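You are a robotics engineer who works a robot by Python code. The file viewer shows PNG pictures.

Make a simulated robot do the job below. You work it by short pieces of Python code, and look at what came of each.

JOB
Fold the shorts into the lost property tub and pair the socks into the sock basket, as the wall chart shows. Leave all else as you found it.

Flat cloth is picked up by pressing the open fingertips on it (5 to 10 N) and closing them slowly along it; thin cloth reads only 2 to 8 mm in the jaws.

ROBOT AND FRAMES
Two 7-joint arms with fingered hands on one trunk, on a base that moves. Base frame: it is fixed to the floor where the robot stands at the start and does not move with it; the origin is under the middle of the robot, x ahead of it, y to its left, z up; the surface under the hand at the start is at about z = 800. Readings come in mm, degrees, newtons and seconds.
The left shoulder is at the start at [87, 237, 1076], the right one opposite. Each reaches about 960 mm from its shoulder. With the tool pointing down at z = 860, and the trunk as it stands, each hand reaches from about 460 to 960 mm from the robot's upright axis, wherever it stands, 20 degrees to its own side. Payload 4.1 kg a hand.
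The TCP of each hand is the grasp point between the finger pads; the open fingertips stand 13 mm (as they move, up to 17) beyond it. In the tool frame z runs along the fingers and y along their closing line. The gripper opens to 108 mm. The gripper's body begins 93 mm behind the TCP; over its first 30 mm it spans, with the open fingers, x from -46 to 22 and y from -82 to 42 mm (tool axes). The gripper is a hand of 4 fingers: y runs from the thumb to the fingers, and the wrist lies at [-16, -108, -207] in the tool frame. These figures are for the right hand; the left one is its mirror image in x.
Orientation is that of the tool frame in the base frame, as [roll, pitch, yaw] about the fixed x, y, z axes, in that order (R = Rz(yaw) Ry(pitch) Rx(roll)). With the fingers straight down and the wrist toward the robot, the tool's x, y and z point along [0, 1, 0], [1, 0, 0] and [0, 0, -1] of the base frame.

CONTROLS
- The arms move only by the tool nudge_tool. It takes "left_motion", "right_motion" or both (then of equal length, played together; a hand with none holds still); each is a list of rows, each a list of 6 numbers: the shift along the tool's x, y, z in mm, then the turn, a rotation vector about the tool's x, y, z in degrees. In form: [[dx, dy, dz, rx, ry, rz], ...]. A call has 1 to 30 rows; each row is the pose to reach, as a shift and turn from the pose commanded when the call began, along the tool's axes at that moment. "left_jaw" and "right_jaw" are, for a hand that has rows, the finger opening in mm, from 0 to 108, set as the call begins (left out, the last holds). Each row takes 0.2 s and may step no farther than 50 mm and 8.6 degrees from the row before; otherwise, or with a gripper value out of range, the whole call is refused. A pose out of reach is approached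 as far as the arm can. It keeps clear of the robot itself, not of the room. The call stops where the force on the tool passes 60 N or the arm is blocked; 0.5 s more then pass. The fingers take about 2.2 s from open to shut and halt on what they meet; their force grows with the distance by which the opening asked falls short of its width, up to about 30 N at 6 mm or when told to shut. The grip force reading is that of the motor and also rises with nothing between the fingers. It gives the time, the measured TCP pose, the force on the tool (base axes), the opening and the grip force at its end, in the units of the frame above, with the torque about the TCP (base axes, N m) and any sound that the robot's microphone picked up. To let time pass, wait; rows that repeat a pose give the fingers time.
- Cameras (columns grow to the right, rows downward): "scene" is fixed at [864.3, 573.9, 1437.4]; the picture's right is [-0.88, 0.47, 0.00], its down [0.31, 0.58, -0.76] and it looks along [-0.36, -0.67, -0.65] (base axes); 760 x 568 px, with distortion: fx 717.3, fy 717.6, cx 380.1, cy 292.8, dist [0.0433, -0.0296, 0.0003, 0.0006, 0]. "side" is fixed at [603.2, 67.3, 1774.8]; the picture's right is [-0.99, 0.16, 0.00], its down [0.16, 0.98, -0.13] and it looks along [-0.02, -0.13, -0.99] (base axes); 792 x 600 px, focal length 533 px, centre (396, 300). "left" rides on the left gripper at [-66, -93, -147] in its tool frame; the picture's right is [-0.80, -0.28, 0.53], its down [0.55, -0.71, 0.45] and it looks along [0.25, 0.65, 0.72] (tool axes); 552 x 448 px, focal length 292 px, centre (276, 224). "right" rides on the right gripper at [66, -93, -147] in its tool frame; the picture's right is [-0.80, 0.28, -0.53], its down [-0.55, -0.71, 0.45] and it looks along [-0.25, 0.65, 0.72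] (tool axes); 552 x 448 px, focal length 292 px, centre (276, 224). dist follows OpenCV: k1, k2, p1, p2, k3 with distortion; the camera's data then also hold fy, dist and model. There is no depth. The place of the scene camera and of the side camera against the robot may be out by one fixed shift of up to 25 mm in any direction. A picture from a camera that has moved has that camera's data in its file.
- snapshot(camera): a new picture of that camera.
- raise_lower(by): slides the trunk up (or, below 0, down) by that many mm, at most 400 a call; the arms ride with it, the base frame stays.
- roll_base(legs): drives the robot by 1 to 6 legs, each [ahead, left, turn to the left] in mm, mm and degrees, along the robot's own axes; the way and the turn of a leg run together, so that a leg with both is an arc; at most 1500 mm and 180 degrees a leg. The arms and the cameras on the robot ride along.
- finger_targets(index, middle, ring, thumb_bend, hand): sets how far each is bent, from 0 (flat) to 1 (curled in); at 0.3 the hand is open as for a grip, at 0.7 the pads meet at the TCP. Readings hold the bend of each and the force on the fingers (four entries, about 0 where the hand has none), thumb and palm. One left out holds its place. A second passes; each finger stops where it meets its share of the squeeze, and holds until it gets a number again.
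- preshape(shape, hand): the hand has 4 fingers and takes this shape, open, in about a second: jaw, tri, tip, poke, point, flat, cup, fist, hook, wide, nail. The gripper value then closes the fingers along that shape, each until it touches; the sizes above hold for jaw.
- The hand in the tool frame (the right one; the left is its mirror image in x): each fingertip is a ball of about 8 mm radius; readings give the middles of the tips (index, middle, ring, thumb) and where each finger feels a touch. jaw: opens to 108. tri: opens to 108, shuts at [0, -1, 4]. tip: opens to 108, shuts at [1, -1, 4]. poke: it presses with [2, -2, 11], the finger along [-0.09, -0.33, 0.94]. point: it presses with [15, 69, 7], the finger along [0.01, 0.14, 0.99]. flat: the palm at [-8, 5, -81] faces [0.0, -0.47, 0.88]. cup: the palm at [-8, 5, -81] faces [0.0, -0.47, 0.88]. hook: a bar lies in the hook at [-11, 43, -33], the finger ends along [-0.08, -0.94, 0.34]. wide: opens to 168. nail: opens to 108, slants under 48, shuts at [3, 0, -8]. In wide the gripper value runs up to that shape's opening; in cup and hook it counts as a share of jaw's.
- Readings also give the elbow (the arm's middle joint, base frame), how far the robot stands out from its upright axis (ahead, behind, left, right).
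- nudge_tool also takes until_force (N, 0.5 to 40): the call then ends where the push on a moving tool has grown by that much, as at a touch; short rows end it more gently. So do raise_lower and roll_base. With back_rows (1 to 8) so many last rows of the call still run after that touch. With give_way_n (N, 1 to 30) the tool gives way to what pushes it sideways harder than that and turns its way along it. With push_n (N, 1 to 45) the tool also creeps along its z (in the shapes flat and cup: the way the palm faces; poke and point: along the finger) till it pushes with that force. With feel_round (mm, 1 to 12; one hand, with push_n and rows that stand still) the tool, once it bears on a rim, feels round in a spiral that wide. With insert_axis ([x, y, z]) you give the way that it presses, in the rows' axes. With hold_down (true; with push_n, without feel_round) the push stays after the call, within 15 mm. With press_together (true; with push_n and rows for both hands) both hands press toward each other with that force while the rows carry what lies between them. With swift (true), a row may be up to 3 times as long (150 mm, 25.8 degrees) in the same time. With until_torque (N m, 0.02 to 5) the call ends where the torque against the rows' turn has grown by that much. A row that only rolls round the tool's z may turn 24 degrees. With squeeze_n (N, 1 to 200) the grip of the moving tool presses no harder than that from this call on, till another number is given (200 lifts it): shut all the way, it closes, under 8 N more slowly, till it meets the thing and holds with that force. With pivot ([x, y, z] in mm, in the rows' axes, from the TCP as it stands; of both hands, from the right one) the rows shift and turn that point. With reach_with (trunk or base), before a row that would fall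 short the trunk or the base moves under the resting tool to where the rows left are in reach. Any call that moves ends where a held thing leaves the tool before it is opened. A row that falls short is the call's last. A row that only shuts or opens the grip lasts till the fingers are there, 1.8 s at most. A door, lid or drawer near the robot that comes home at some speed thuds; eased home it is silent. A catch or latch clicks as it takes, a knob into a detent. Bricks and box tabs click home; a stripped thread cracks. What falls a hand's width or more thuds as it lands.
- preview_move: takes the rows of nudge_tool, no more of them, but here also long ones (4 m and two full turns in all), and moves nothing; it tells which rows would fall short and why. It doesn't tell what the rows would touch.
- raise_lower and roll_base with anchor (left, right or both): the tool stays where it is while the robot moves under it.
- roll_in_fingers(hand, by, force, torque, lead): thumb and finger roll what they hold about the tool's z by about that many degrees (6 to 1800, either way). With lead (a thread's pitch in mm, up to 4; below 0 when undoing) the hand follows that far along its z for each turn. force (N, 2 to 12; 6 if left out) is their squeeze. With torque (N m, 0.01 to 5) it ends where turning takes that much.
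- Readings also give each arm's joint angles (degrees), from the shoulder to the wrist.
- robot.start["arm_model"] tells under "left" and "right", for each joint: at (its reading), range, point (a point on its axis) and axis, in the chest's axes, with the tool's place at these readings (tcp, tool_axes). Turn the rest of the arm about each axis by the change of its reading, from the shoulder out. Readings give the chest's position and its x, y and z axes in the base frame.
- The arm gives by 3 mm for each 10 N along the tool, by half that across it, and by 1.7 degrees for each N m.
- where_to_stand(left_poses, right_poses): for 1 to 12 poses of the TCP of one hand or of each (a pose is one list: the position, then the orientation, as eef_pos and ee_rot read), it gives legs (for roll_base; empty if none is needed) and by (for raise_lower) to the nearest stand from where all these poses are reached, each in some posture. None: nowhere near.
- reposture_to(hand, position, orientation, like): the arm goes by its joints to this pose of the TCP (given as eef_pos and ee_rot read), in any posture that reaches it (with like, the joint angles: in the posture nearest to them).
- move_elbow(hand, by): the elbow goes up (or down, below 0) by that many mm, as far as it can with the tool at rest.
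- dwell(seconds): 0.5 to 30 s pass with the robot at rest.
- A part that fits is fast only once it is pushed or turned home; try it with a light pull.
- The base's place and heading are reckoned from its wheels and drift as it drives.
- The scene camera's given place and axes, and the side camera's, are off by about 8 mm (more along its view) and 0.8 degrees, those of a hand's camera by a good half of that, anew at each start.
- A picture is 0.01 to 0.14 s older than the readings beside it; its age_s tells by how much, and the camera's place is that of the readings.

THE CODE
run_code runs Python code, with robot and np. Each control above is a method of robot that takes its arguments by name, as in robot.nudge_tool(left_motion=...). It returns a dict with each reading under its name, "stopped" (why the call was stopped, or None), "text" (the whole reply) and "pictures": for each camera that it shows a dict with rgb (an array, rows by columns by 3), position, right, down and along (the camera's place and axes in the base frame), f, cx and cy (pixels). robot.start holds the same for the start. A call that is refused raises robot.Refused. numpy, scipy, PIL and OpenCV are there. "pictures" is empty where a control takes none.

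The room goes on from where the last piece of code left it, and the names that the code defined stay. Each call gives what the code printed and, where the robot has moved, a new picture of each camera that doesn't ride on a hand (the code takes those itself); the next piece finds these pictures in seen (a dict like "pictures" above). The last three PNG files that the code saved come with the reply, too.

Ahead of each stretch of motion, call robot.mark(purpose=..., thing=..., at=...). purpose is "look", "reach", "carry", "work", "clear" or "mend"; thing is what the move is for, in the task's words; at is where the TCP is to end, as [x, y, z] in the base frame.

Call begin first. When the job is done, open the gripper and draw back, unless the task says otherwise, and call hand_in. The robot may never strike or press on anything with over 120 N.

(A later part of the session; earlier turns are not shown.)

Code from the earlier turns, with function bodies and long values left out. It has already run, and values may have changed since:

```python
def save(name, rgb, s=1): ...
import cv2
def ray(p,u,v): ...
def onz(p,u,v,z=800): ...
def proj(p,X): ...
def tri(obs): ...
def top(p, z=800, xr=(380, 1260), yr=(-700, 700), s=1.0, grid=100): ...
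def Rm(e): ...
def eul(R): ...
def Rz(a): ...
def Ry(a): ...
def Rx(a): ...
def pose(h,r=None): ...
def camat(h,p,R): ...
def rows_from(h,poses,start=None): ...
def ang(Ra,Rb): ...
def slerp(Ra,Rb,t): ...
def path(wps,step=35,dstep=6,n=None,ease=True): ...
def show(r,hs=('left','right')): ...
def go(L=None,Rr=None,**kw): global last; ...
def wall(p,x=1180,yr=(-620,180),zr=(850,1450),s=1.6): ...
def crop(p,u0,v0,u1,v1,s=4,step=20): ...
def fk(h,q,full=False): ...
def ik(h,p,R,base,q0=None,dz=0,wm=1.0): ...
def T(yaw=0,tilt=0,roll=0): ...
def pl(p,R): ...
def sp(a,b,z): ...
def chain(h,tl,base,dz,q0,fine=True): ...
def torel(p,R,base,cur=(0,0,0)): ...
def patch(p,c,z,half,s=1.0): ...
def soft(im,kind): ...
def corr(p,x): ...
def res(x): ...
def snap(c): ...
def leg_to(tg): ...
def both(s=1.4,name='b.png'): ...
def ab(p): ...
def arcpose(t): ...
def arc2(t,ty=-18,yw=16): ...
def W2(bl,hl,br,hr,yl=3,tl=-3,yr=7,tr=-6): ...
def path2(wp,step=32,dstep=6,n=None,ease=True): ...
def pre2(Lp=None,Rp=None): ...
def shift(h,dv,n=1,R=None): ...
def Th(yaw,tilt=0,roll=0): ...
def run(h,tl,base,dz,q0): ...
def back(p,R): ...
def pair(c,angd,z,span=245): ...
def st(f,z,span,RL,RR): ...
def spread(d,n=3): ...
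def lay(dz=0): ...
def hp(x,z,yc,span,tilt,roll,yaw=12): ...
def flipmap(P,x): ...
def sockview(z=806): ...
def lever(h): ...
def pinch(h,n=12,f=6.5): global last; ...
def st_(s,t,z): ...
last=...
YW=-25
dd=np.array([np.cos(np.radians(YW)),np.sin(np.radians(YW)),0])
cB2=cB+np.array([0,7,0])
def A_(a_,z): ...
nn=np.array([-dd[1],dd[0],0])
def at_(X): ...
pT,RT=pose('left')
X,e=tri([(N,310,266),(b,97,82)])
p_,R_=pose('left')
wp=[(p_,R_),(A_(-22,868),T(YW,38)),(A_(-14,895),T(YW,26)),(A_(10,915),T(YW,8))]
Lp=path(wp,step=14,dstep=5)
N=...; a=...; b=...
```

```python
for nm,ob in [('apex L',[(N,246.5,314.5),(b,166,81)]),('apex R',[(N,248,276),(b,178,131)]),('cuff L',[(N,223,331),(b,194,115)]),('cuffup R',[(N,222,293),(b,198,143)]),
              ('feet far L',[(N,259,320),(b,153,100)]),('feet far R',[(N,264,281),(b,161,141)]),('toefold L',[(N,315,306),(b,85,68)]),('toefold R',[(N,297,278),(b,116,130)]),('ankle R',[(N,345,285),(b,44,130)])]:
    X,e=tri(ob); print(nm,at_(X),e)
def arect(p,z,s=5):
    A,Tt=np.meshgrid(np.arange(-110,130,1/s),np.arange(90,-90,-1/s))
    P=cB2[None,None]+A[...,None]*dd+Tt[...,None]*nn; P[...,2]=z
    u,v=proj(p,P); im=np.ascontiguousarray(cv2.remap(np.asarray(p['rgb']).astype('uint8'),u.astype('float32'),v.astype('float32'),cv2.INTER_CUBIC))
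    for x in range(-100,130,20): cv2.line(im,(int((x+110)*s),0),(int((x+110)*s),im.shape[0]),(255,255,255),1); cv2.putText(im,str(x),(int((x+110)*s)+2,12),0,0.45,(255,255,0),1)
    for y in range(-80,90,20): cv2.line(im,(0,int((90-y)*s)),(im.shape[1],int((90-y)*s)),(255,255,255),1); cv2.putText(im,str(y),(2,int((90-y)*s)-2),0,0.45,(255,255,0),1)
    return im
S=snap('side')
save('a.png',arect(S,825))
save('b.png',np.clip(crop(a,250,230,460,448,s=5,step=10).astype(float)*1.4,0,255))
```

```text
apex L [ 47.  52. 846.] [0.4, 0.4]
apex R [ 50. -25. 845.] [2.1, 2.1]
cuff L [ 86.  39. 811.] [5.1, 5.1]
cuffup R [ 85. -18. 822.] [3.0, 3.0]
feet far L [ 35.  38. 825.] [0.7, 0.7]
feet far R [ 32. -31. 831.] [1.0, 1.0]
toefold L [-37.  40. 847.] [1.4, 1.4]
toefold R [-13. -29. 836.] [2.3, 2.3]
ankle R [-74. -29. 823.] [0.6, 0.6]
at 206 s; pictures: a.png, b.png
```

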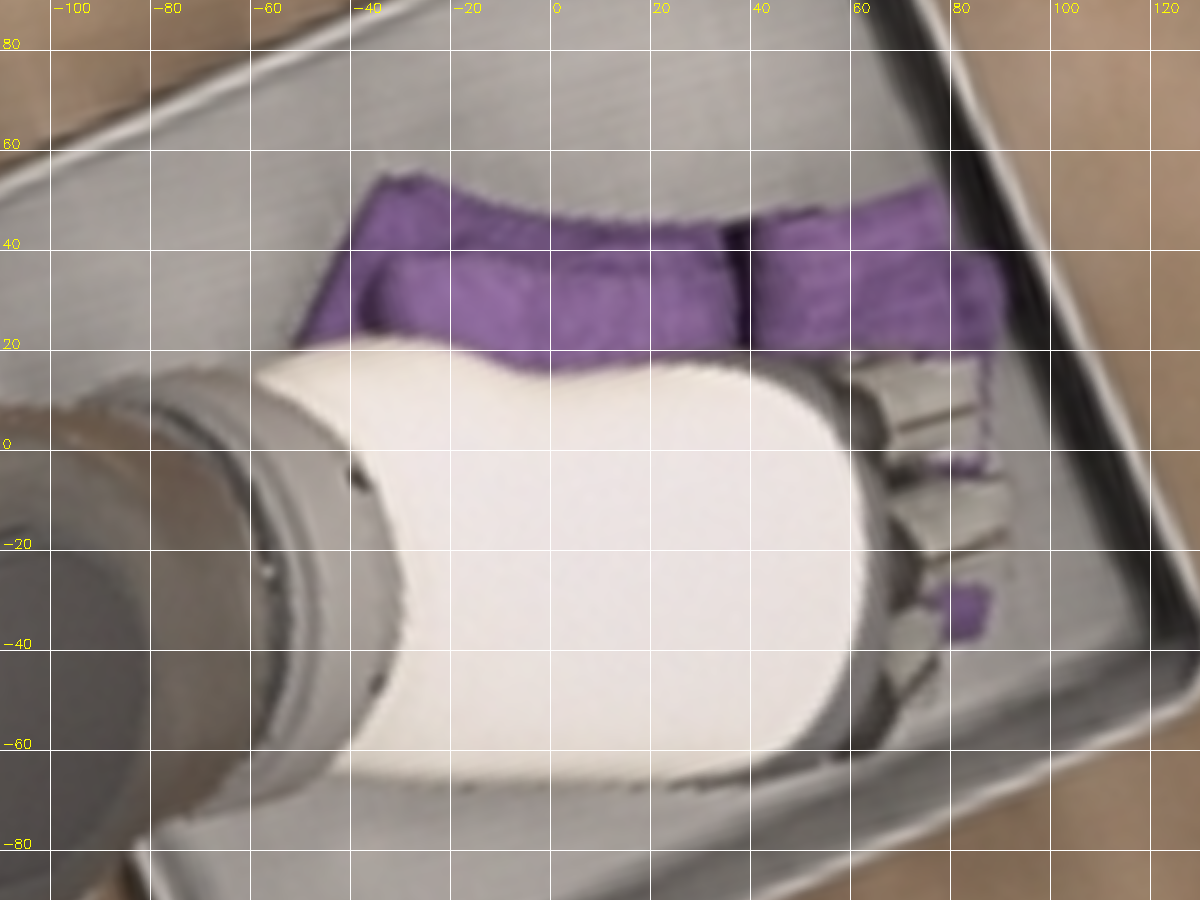

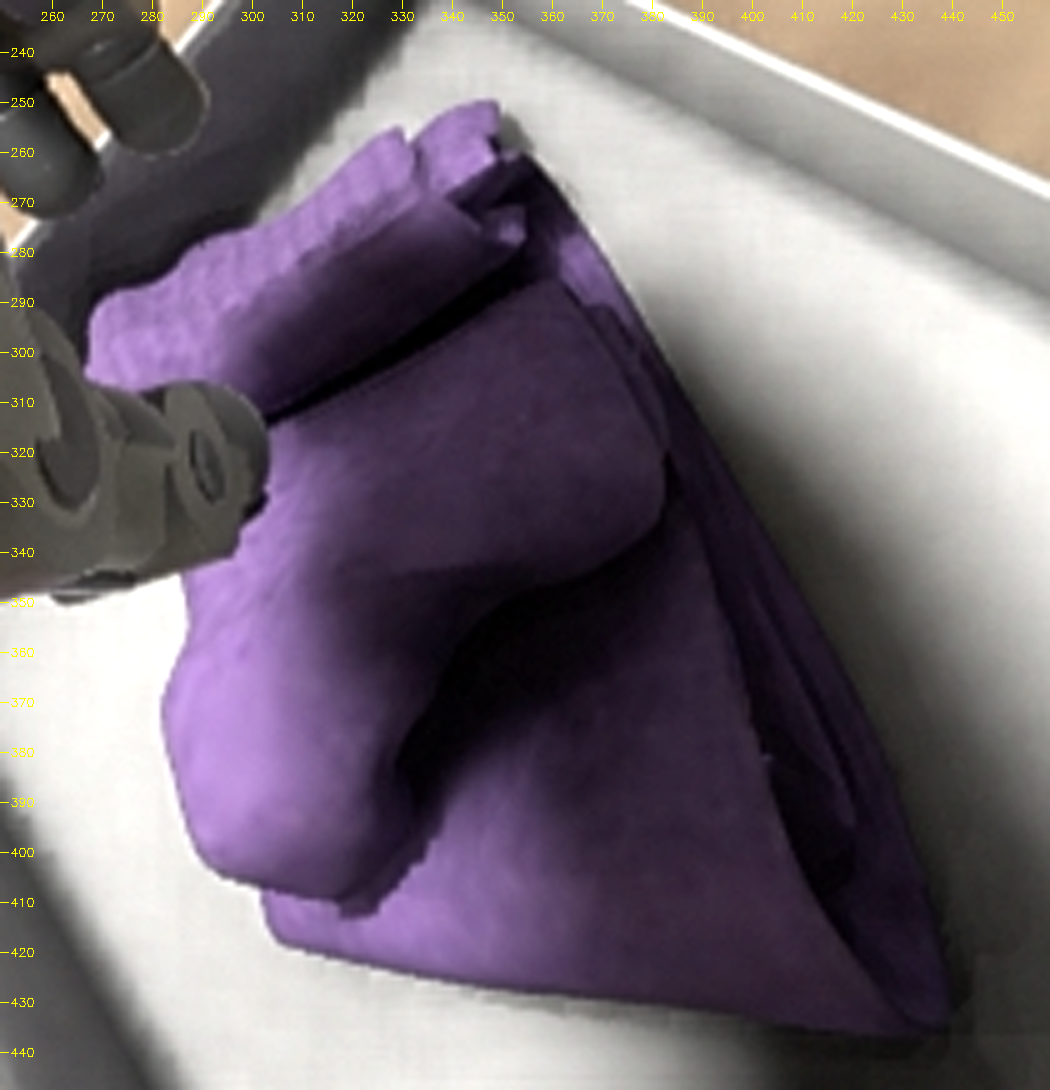

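```python
pT,RT=pose('left')
def ontool(p,u,v,x):
    o,d=ray(p,u,v); k=(x-(o-pT)@RT[:,0])/(d@RT[:,0]); return (RT.T@(o+k*d-pT)).round(1)
print('ring distal joint',ontool(N,239.3,248.3,37),'tip',ontool(N,251,253,28))
save('a.png',crop(N,170,170,330,390,s=5,step=10))
for uv in [(192,272),(210,310),(228,350)]: print('rim',onz(N,*uv,848).round(1))
print([onz(S,u,v,848).round(1) for u,v in [(305,245),(311,290),(316,335)]])
for tl,yw,aa,zz,tt in [(16,-20,52,836,-2),(20,-20,52,838,-2),(12,-20,53,834,-2)]:
    P=A_(aa,zz)+tt*nn; R=T(yw,tl)
    print(tl,'thumb',at_(P+R@[2,-21.5,3]),'index',at_(P+R@[-9,20.5,5]),'mid',at_(P+R@[9,20.5,5]),'ring joint xyz',(P+R@[28,36,-14]).round(),'mid joint',(P+R@[9,38,-10]).round())
```

```text
ring distal joint [ 37.   40.4 -16. ] tip [28.  27.4 -3.8]
rim [ 724.6 -170.6  848. ]
rim [727.5 -87.9 848. ]
rim [731.2 -11.5 848. ]
[array([ 724.7, -170.6,  848. ]), array([725.4, -90.3, 848. ]), array([727.9, -11.9, 848. ])]
16 thumb [ 32.  -2. 827.] index [ 74.  -9. 837.] mid [ 72.   9. 837.] ring joint xyz [711. -96. 859.] mid joint [ 707. -115.  856.]
20 thumb [ 33.  -2. 828.] index [ 74.  -9. 840.] mid [ 72.   9. 840.] ring joint xyz [709. -95. 863.] mid joint [ 706. -114.  860.]
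12 thumb [ 32.  -2. 827.] index [ 75.  -9. 833.] mid [ 73.   9. 833.] ring joint xyz [713. -97. 855.] mid joint [ 709. -116.  852.]
at 206 s; pictures: a.png
```

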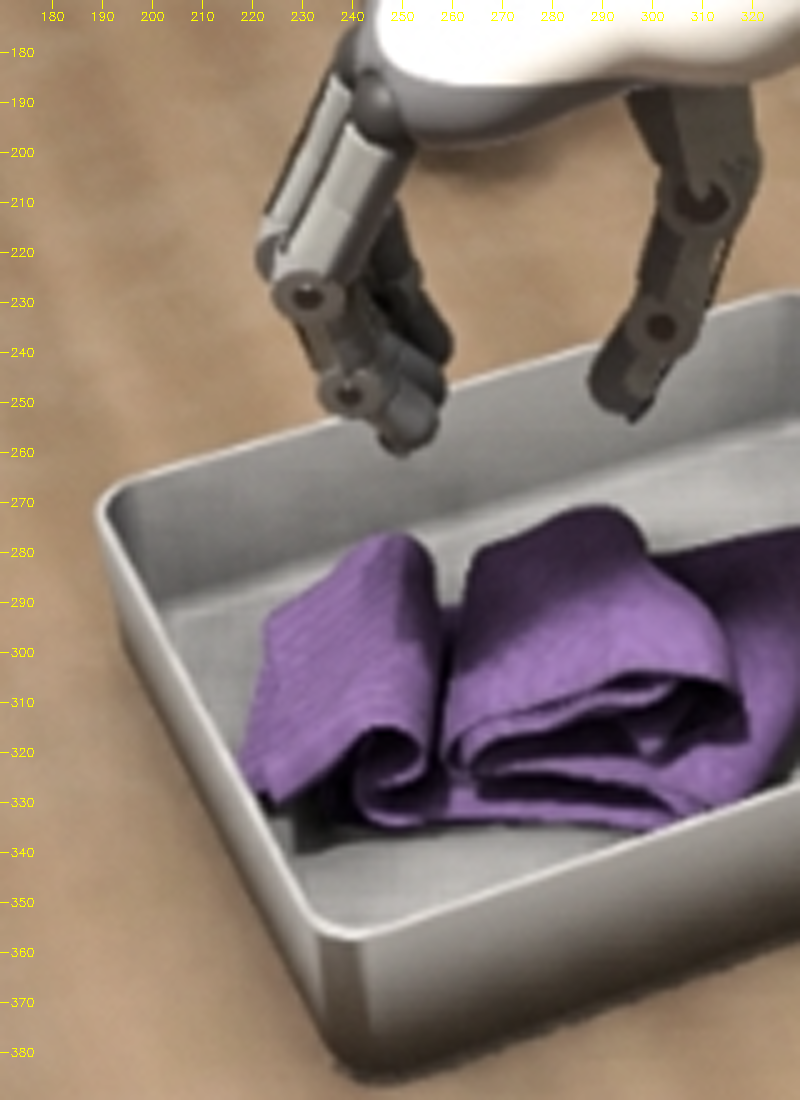

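```python
Pg=A_(52,836)+0*nn; Rg=T(-22,14)
wp=[pose('left'),(A_(42,885),T(-23,12)),(A_(50,856),Rg)]
robot.mark(purpose='reach',thing='socks',at=[float(x) for x in Pg])
Lp=path(wp+[(Pg,Rg)],step=13)
print(len(Lp))
go(Lp,left_jaw=27)
print(last['left_fingertips'])
a,b=both(name='b.png',s=1.6)
N=snap('scene'); save('a.png',crop(N,190,240,360,360,s=7,step=10))
save('c.png',crop(b,40,40,230,180,s=6,step=10))
```

```text
9
t 208.4 stopped None
left pos [674.5, -111.9, 837.4] rot [165.9, 0.0, 67.8] F [0.0, 0.5, 0.0] gap 26.0 grip 0.0 ff [0.0, 0.0, 0.0, 0.0, 0.1, 0.0] elbow [545.5, 296.3, 1077.2] q [65.5, 16.8, -87.7, 82.4, 13.7, -72.7, 99.4]
[[-10.1, 21.5, 3.7], [9.7, 20.9, 3.7], [28.0, 21.9, 0.0], [0.9, -21.3, 3.1]]
at 208 s; pictures: scene, side, b.png, a.png, c.png
```

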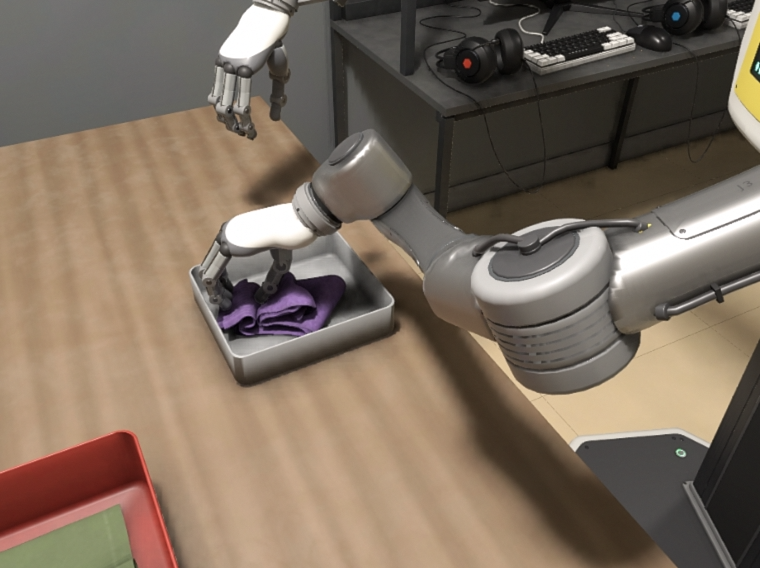

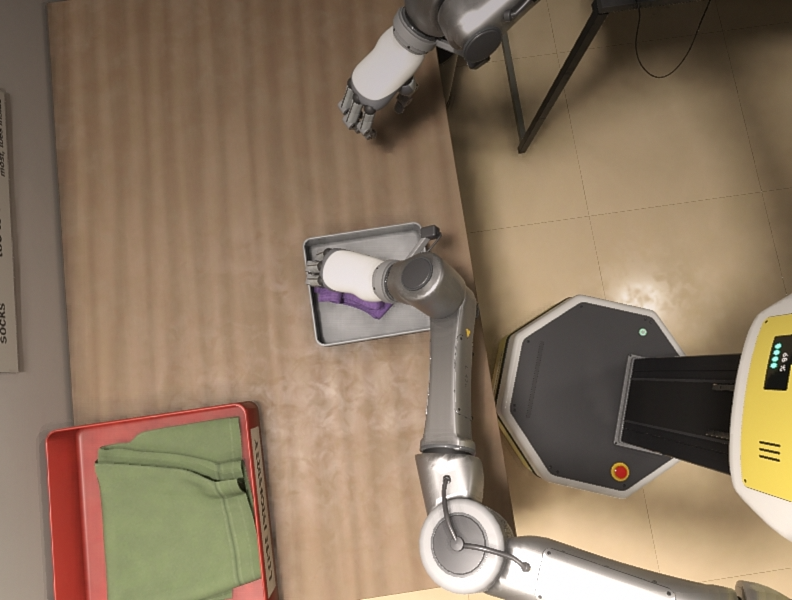

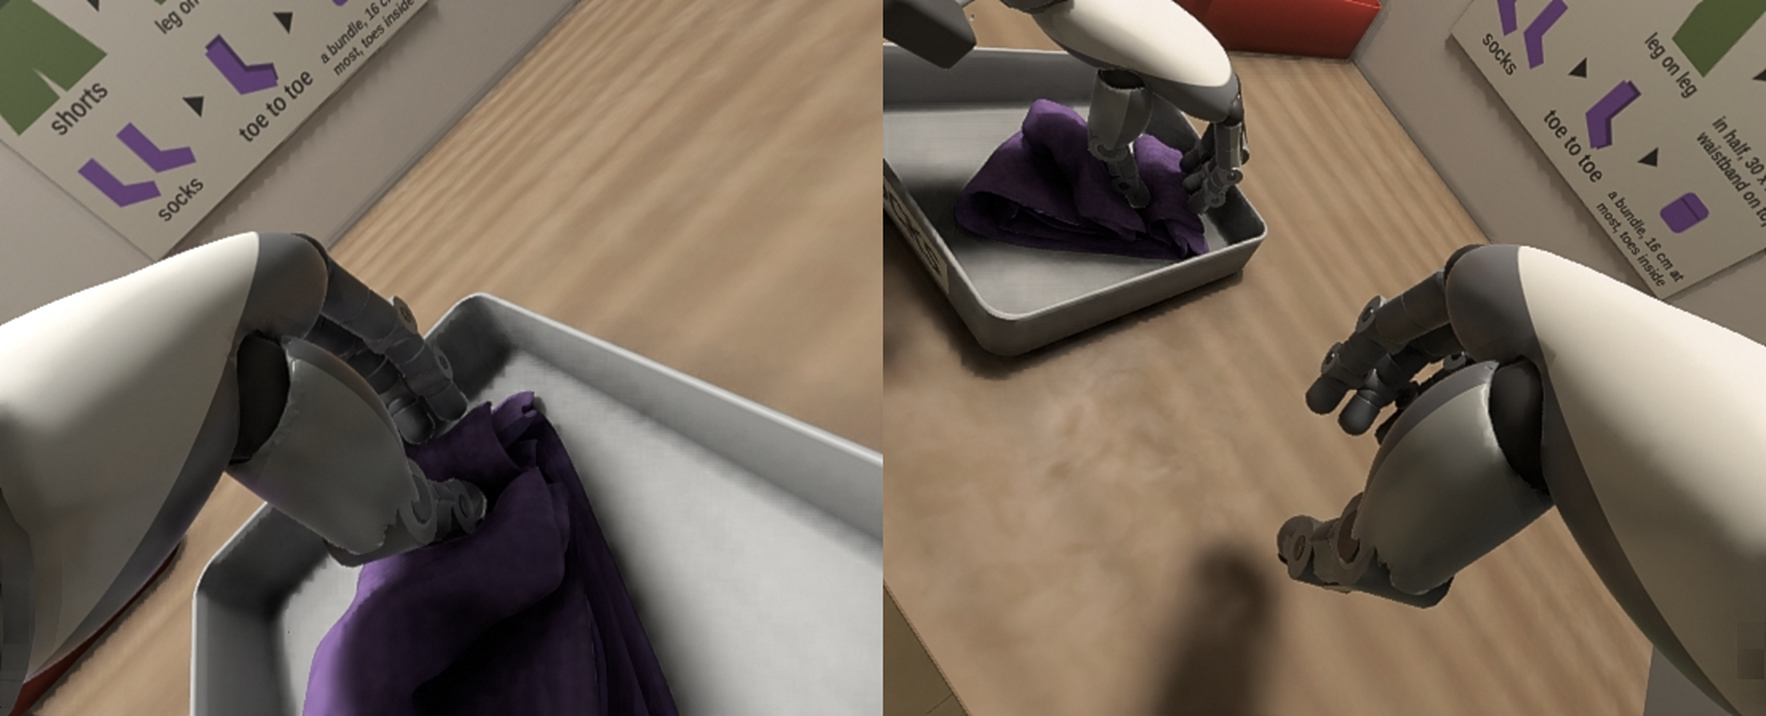

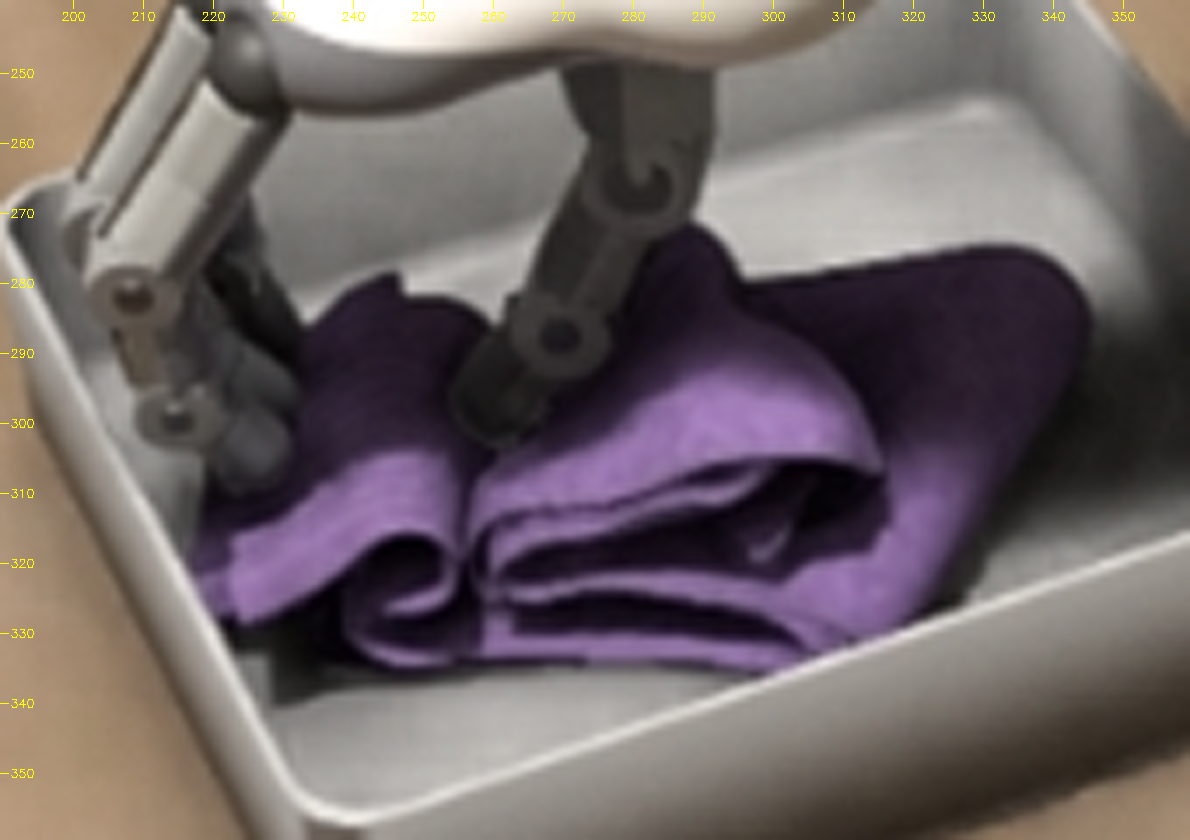

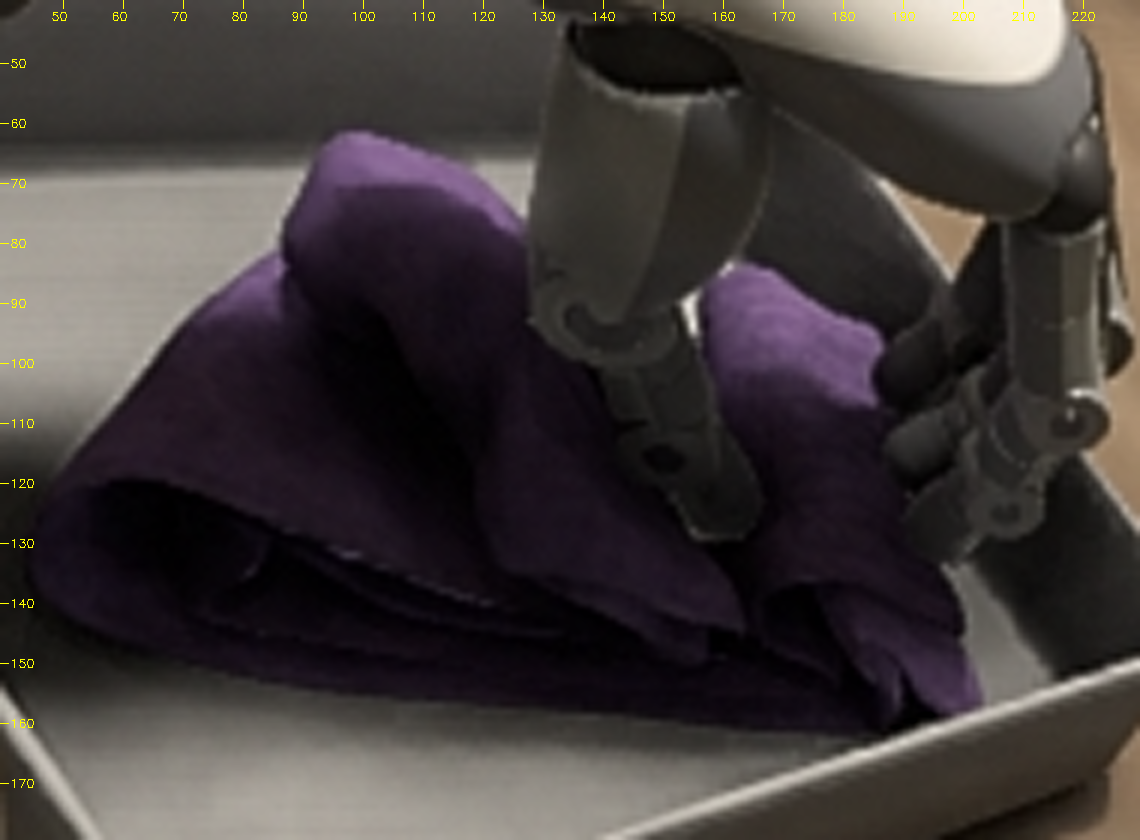

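```python
go(path([pose('left'),(A_(50.5,830.5),T(-22,6))],n=3),left_jaw=23)
N=snap('scene'); save('a.png',crop(N,190,240,360,360,s=7,step=10))
robot.mark(purpose='work',thing='socks',at=[float(x) for x in A_(47,830.5)])
p_,R_=pose('left')
go([(p_-dd*k,R_) for k in (1.5,3,4,4,4)],left_jaw=0)
print(last['left_fingertips'])
a,b=both(name='b.png',s=1.6)
N=snap('scene'); save('c.png',crop(N,190,240,360,360,s=7,step=10))
```

```text
t 209.5 stopped None
left pos [672.6, -109.9, 830.2] rot [173.8, -0.2, 68.1] F [0.3, 0.4, 0.2] gap 20.1 grip 3.5 ff [0.0, 0.1, 0.1, 0.0, 0.0, 0.0] elbow [549.9, 294.7, 1085.8] q [67.1, 16.7, -86.0, 81.1, 23.9, -71.5, 94.8]
t 211.1 stopped None
left pos [667.3, -107.3, 830.3] rot [173.7, -0.2, 68.1] F [-0.1, -0.1, 0.3] gap 9.0 grip 30.9 ff [0.0, 0.1, 0.0, 0.0, 0.0, 0.0] elbow [548.4, 294.5, 1088.2] q [66.8, 17.0, -86.0, 82.3, 23.5, -72.2, 95.1]
[[-2.1, 12.8, 4.4], [10.3, 10.9, 3.9], [28.4, 7.6, 0.9], [-2.7, -3.9, -0.9]]
at 211 s; pictures: scene, side, a.png, b.png, c.png
```

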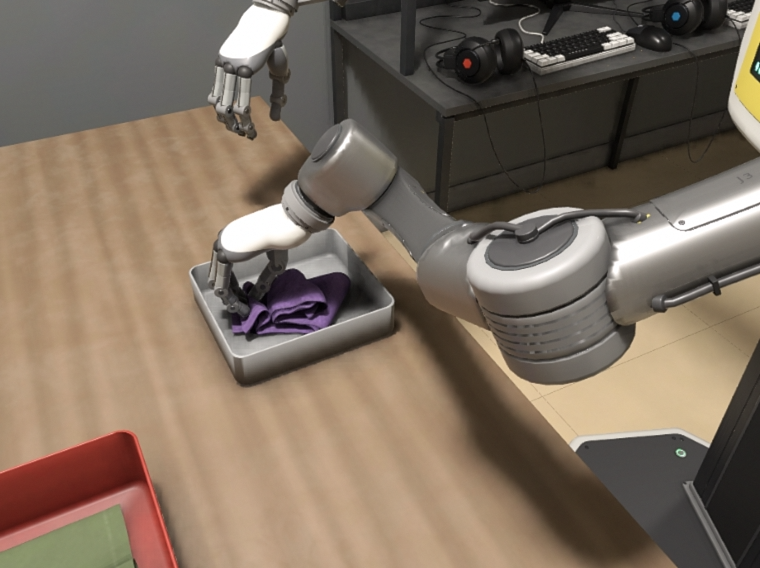

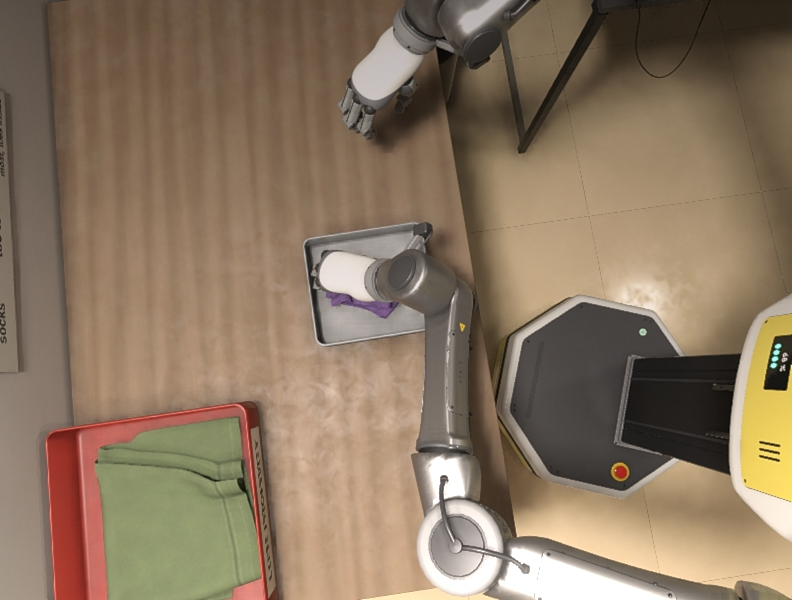

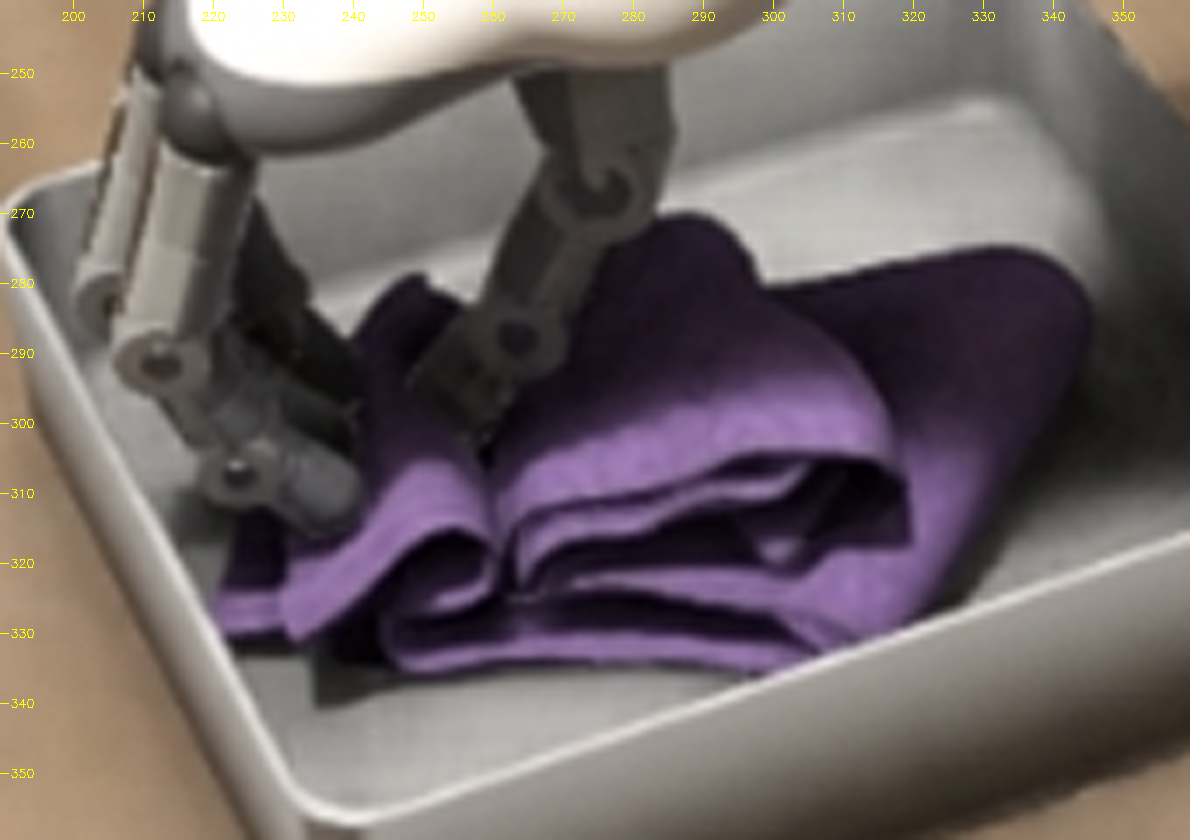

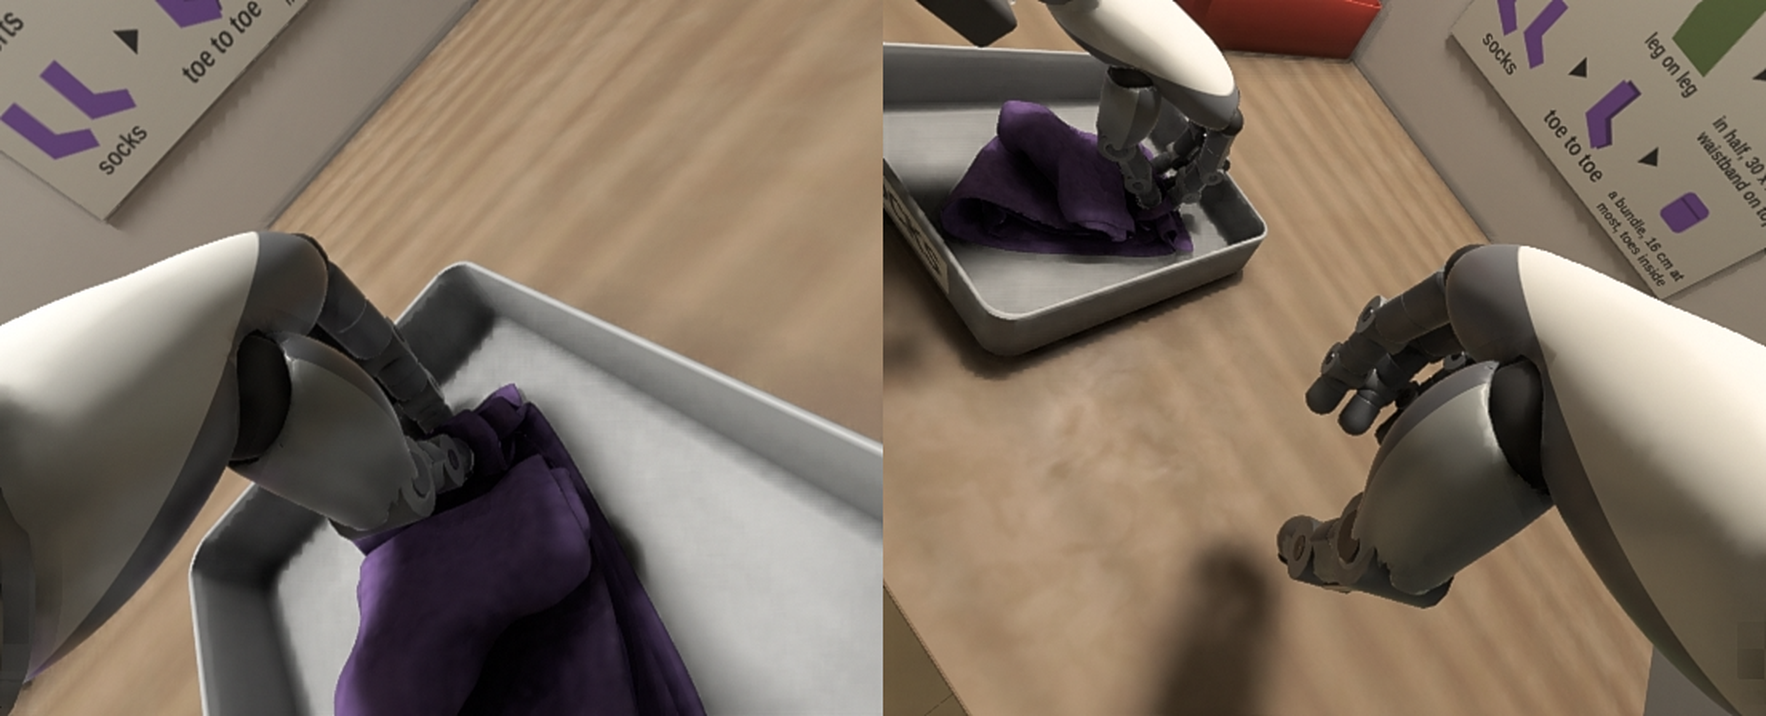

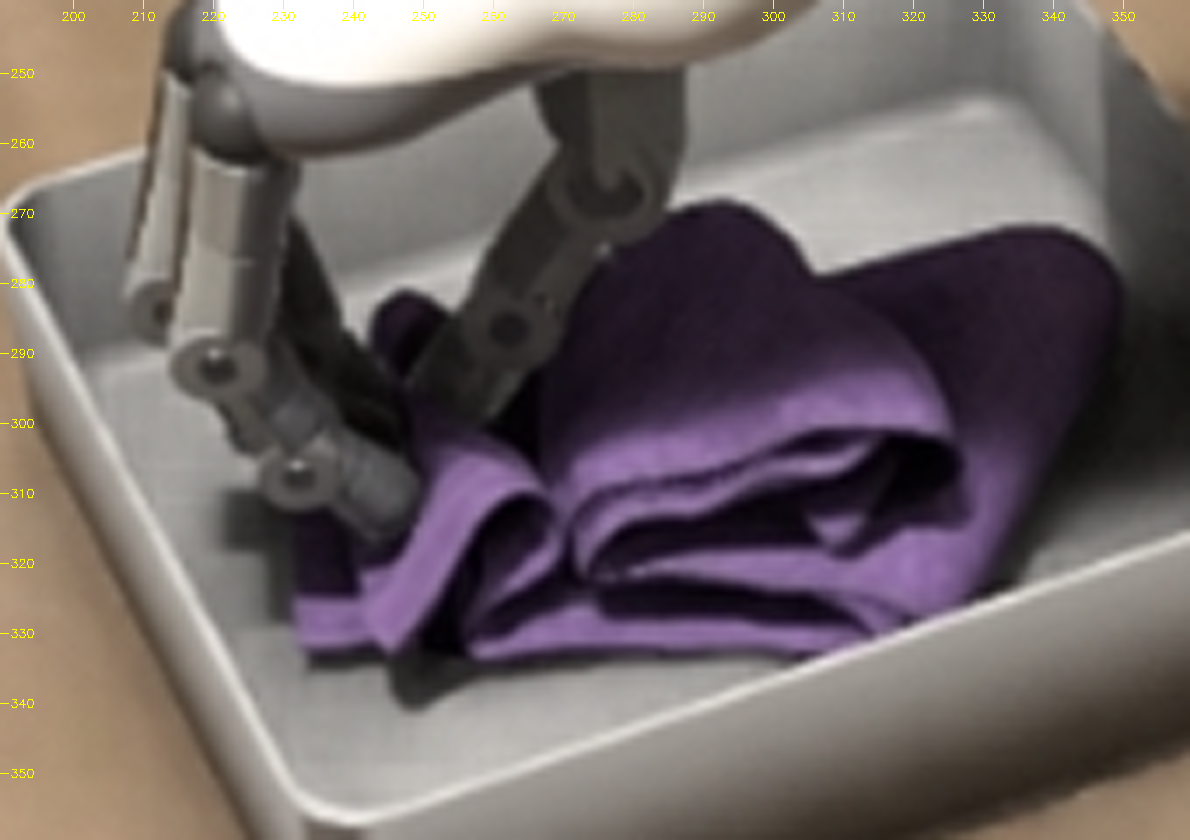

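```python
wp=[pose('left'),(A_(44,856),T(-22,10)),(A_(32,878),T(-24,20)),(A_(8,884),T(-25,30))]
Lp=path(wp,step=10,dstep=4)
robot.mark(purpose='work',thing='socks',at=[float(x) for x in A_(-25,868)])
go(Lp)
print(last['left_fingertips'])
a,b=both(name='b.png',s=1.6)
N=snap('scene'); save('a.png',crop(N,210,230,380,360,s=7,step=10))
save('c.png',np.clip(crop(b,20,30,210,180,s=6,step=10).astype(float)*1.3,0,255))
```

```text
t 213.5 stopped None
left pos [634.9, -89.0, 882.0] rot [150.3, 0.1, 65.1] F [-0.5, 0.5, -0.8] gap 6.0 grip 30.5 ff [0.0, 0.0, 0.0, 0.0, 0.0, 0.1] elbow [555.7, 330.0, 1073.1] q [63.7, 21.0, -92.7, 96.4, -5.5, -83.6, 107.4]
[[-5.6, 14.8, 3.8], [9.6, 12.7, 4.1], [27.5, 7.5, 1.4], [-2.8, -3.2, 0.6]]
at 215 s; pictures: scene, side, b.png, a.png, c.png
```

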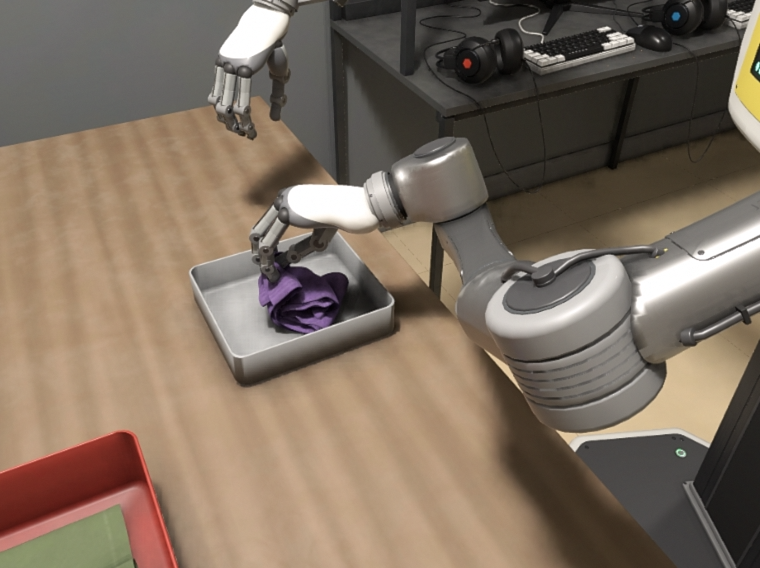

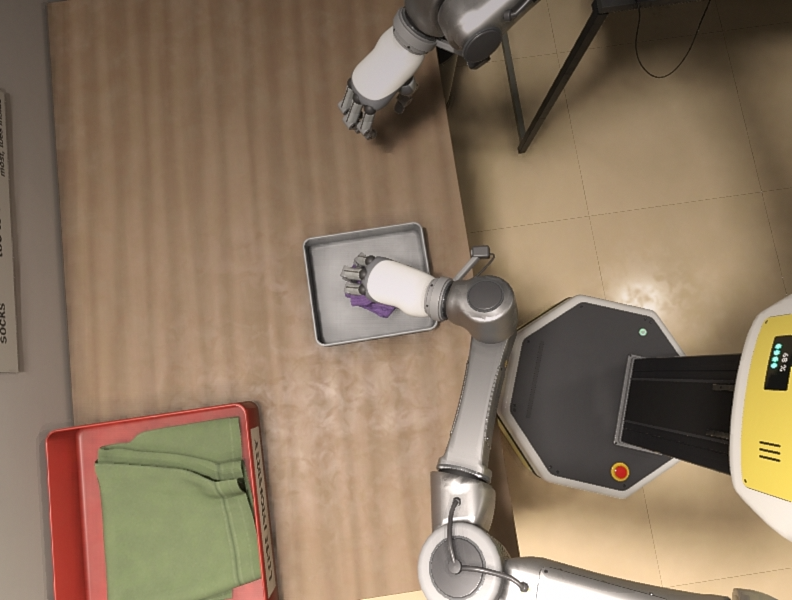

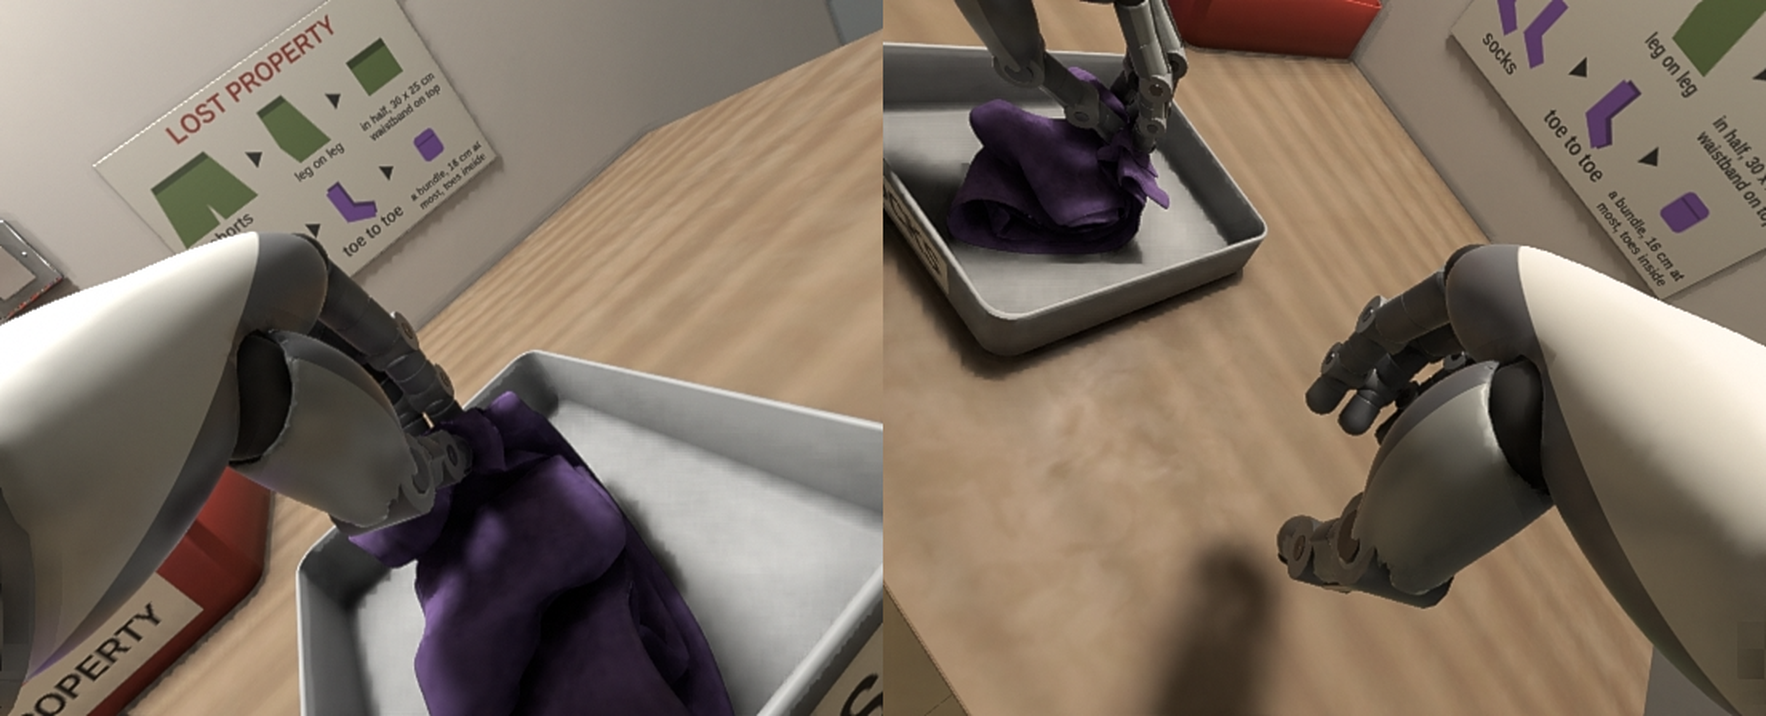

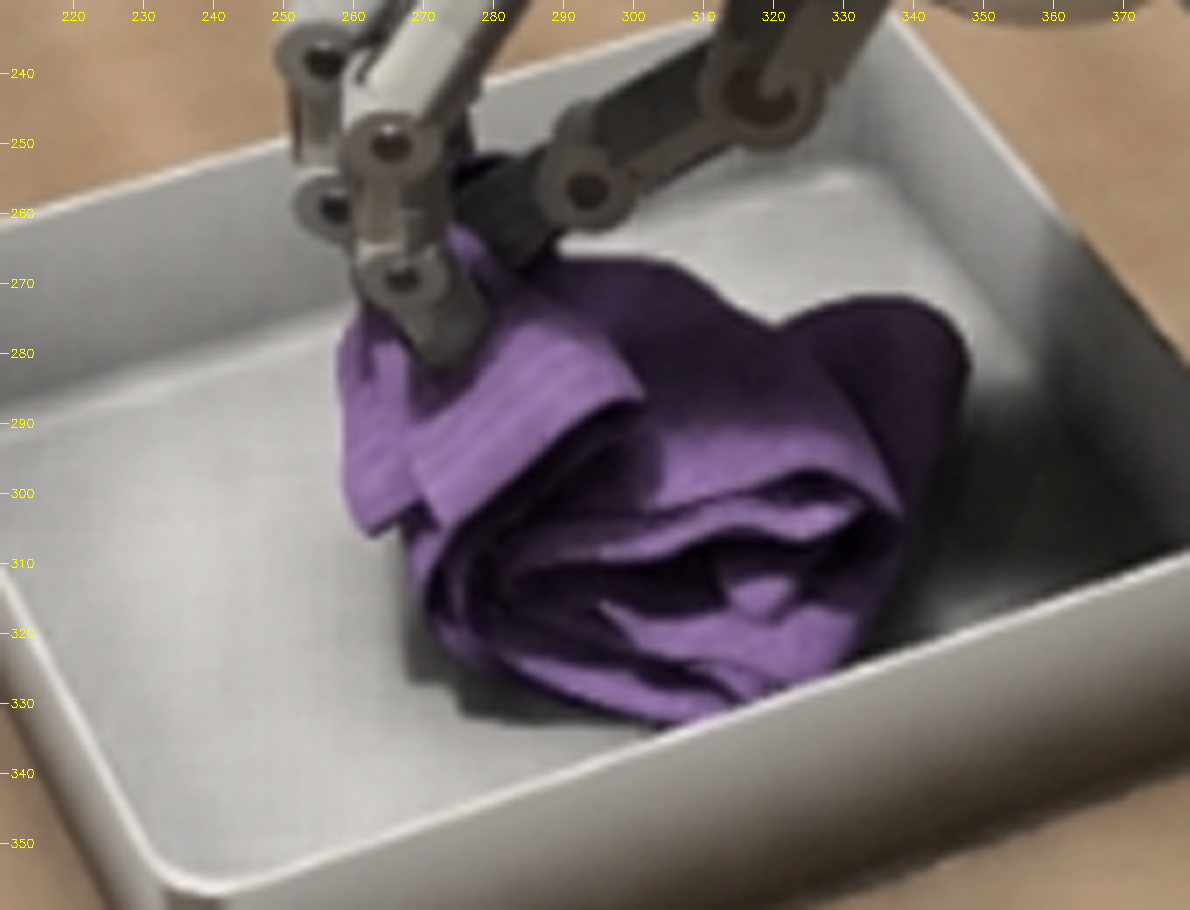

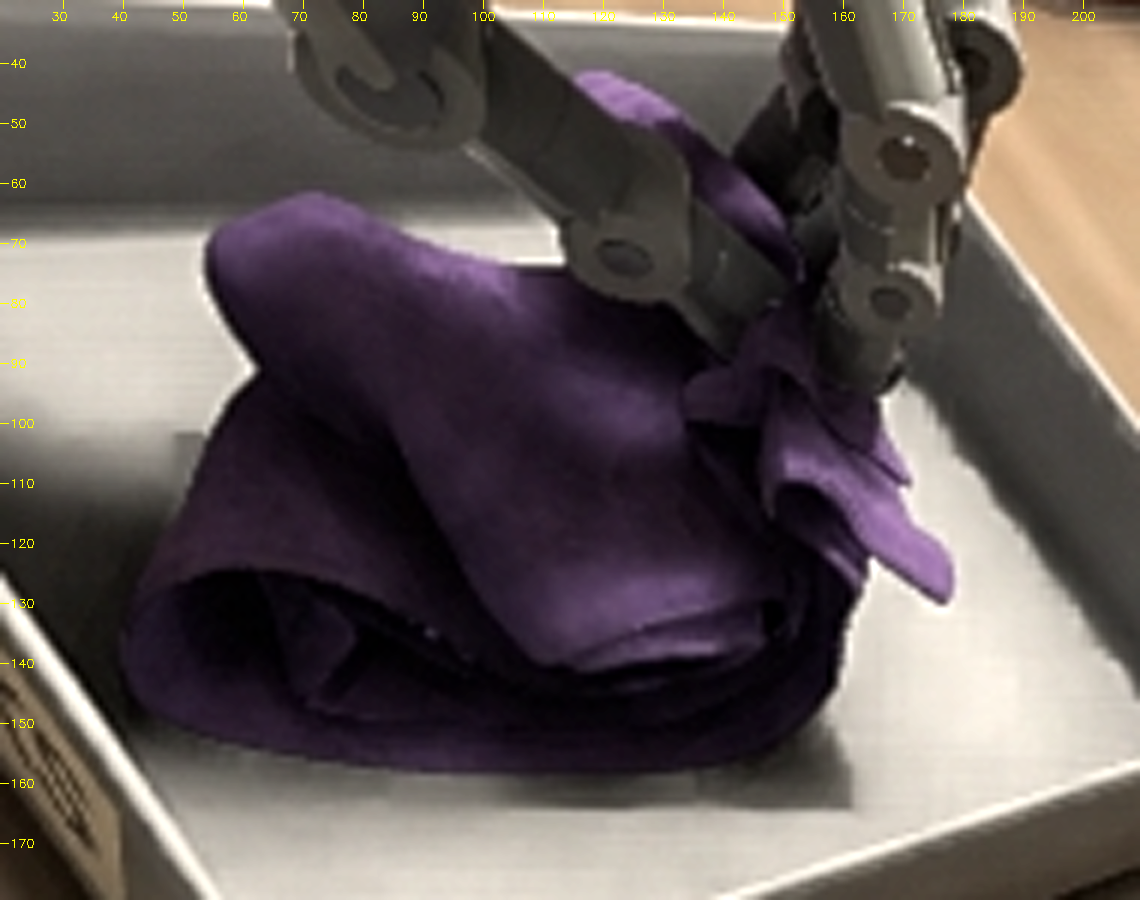

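```python
wp=[pose('left'),(A_(-12,876),T(-25,30)),(A_(-34,862),T(-25,28))]
Lp=path(wp,n=6)
go(Lp)
print(last['left_fingertips'])
a,b=both(name='b.png',s=1.6)
N=snap('scene'); save('a.png',crop(N,230,230,400,360,s=7,step=10))
save('c.png',np.clip(crop(b,0,30,190,180,s=6,step=10).astype(float)*1.4,0,255))
```

```text
t 216.2 stopped None
left pos [594.4, -74.1, 863.1] rot [151.8, -0.2, 65.2] F [0.5, 0.2, -0.2] gap 0.2 grip 29.8 ff [0.0, 0.1, 0.1, 0.0, 0.1, 0.0] elbow [545.3, 334.9, 1051.0] q [60.9, 20.3, -94.3, 100.5, -7.1, -88.2, 108.0]
[[-11.1, 12.2, 4.6], [10.8, 9.3, 4.8], [27.2, 3.4, 0.3], [-2.6, -0.3, 0.8]]
at 216 s; pictures: scene, side, b.png, a.png, c.png
```

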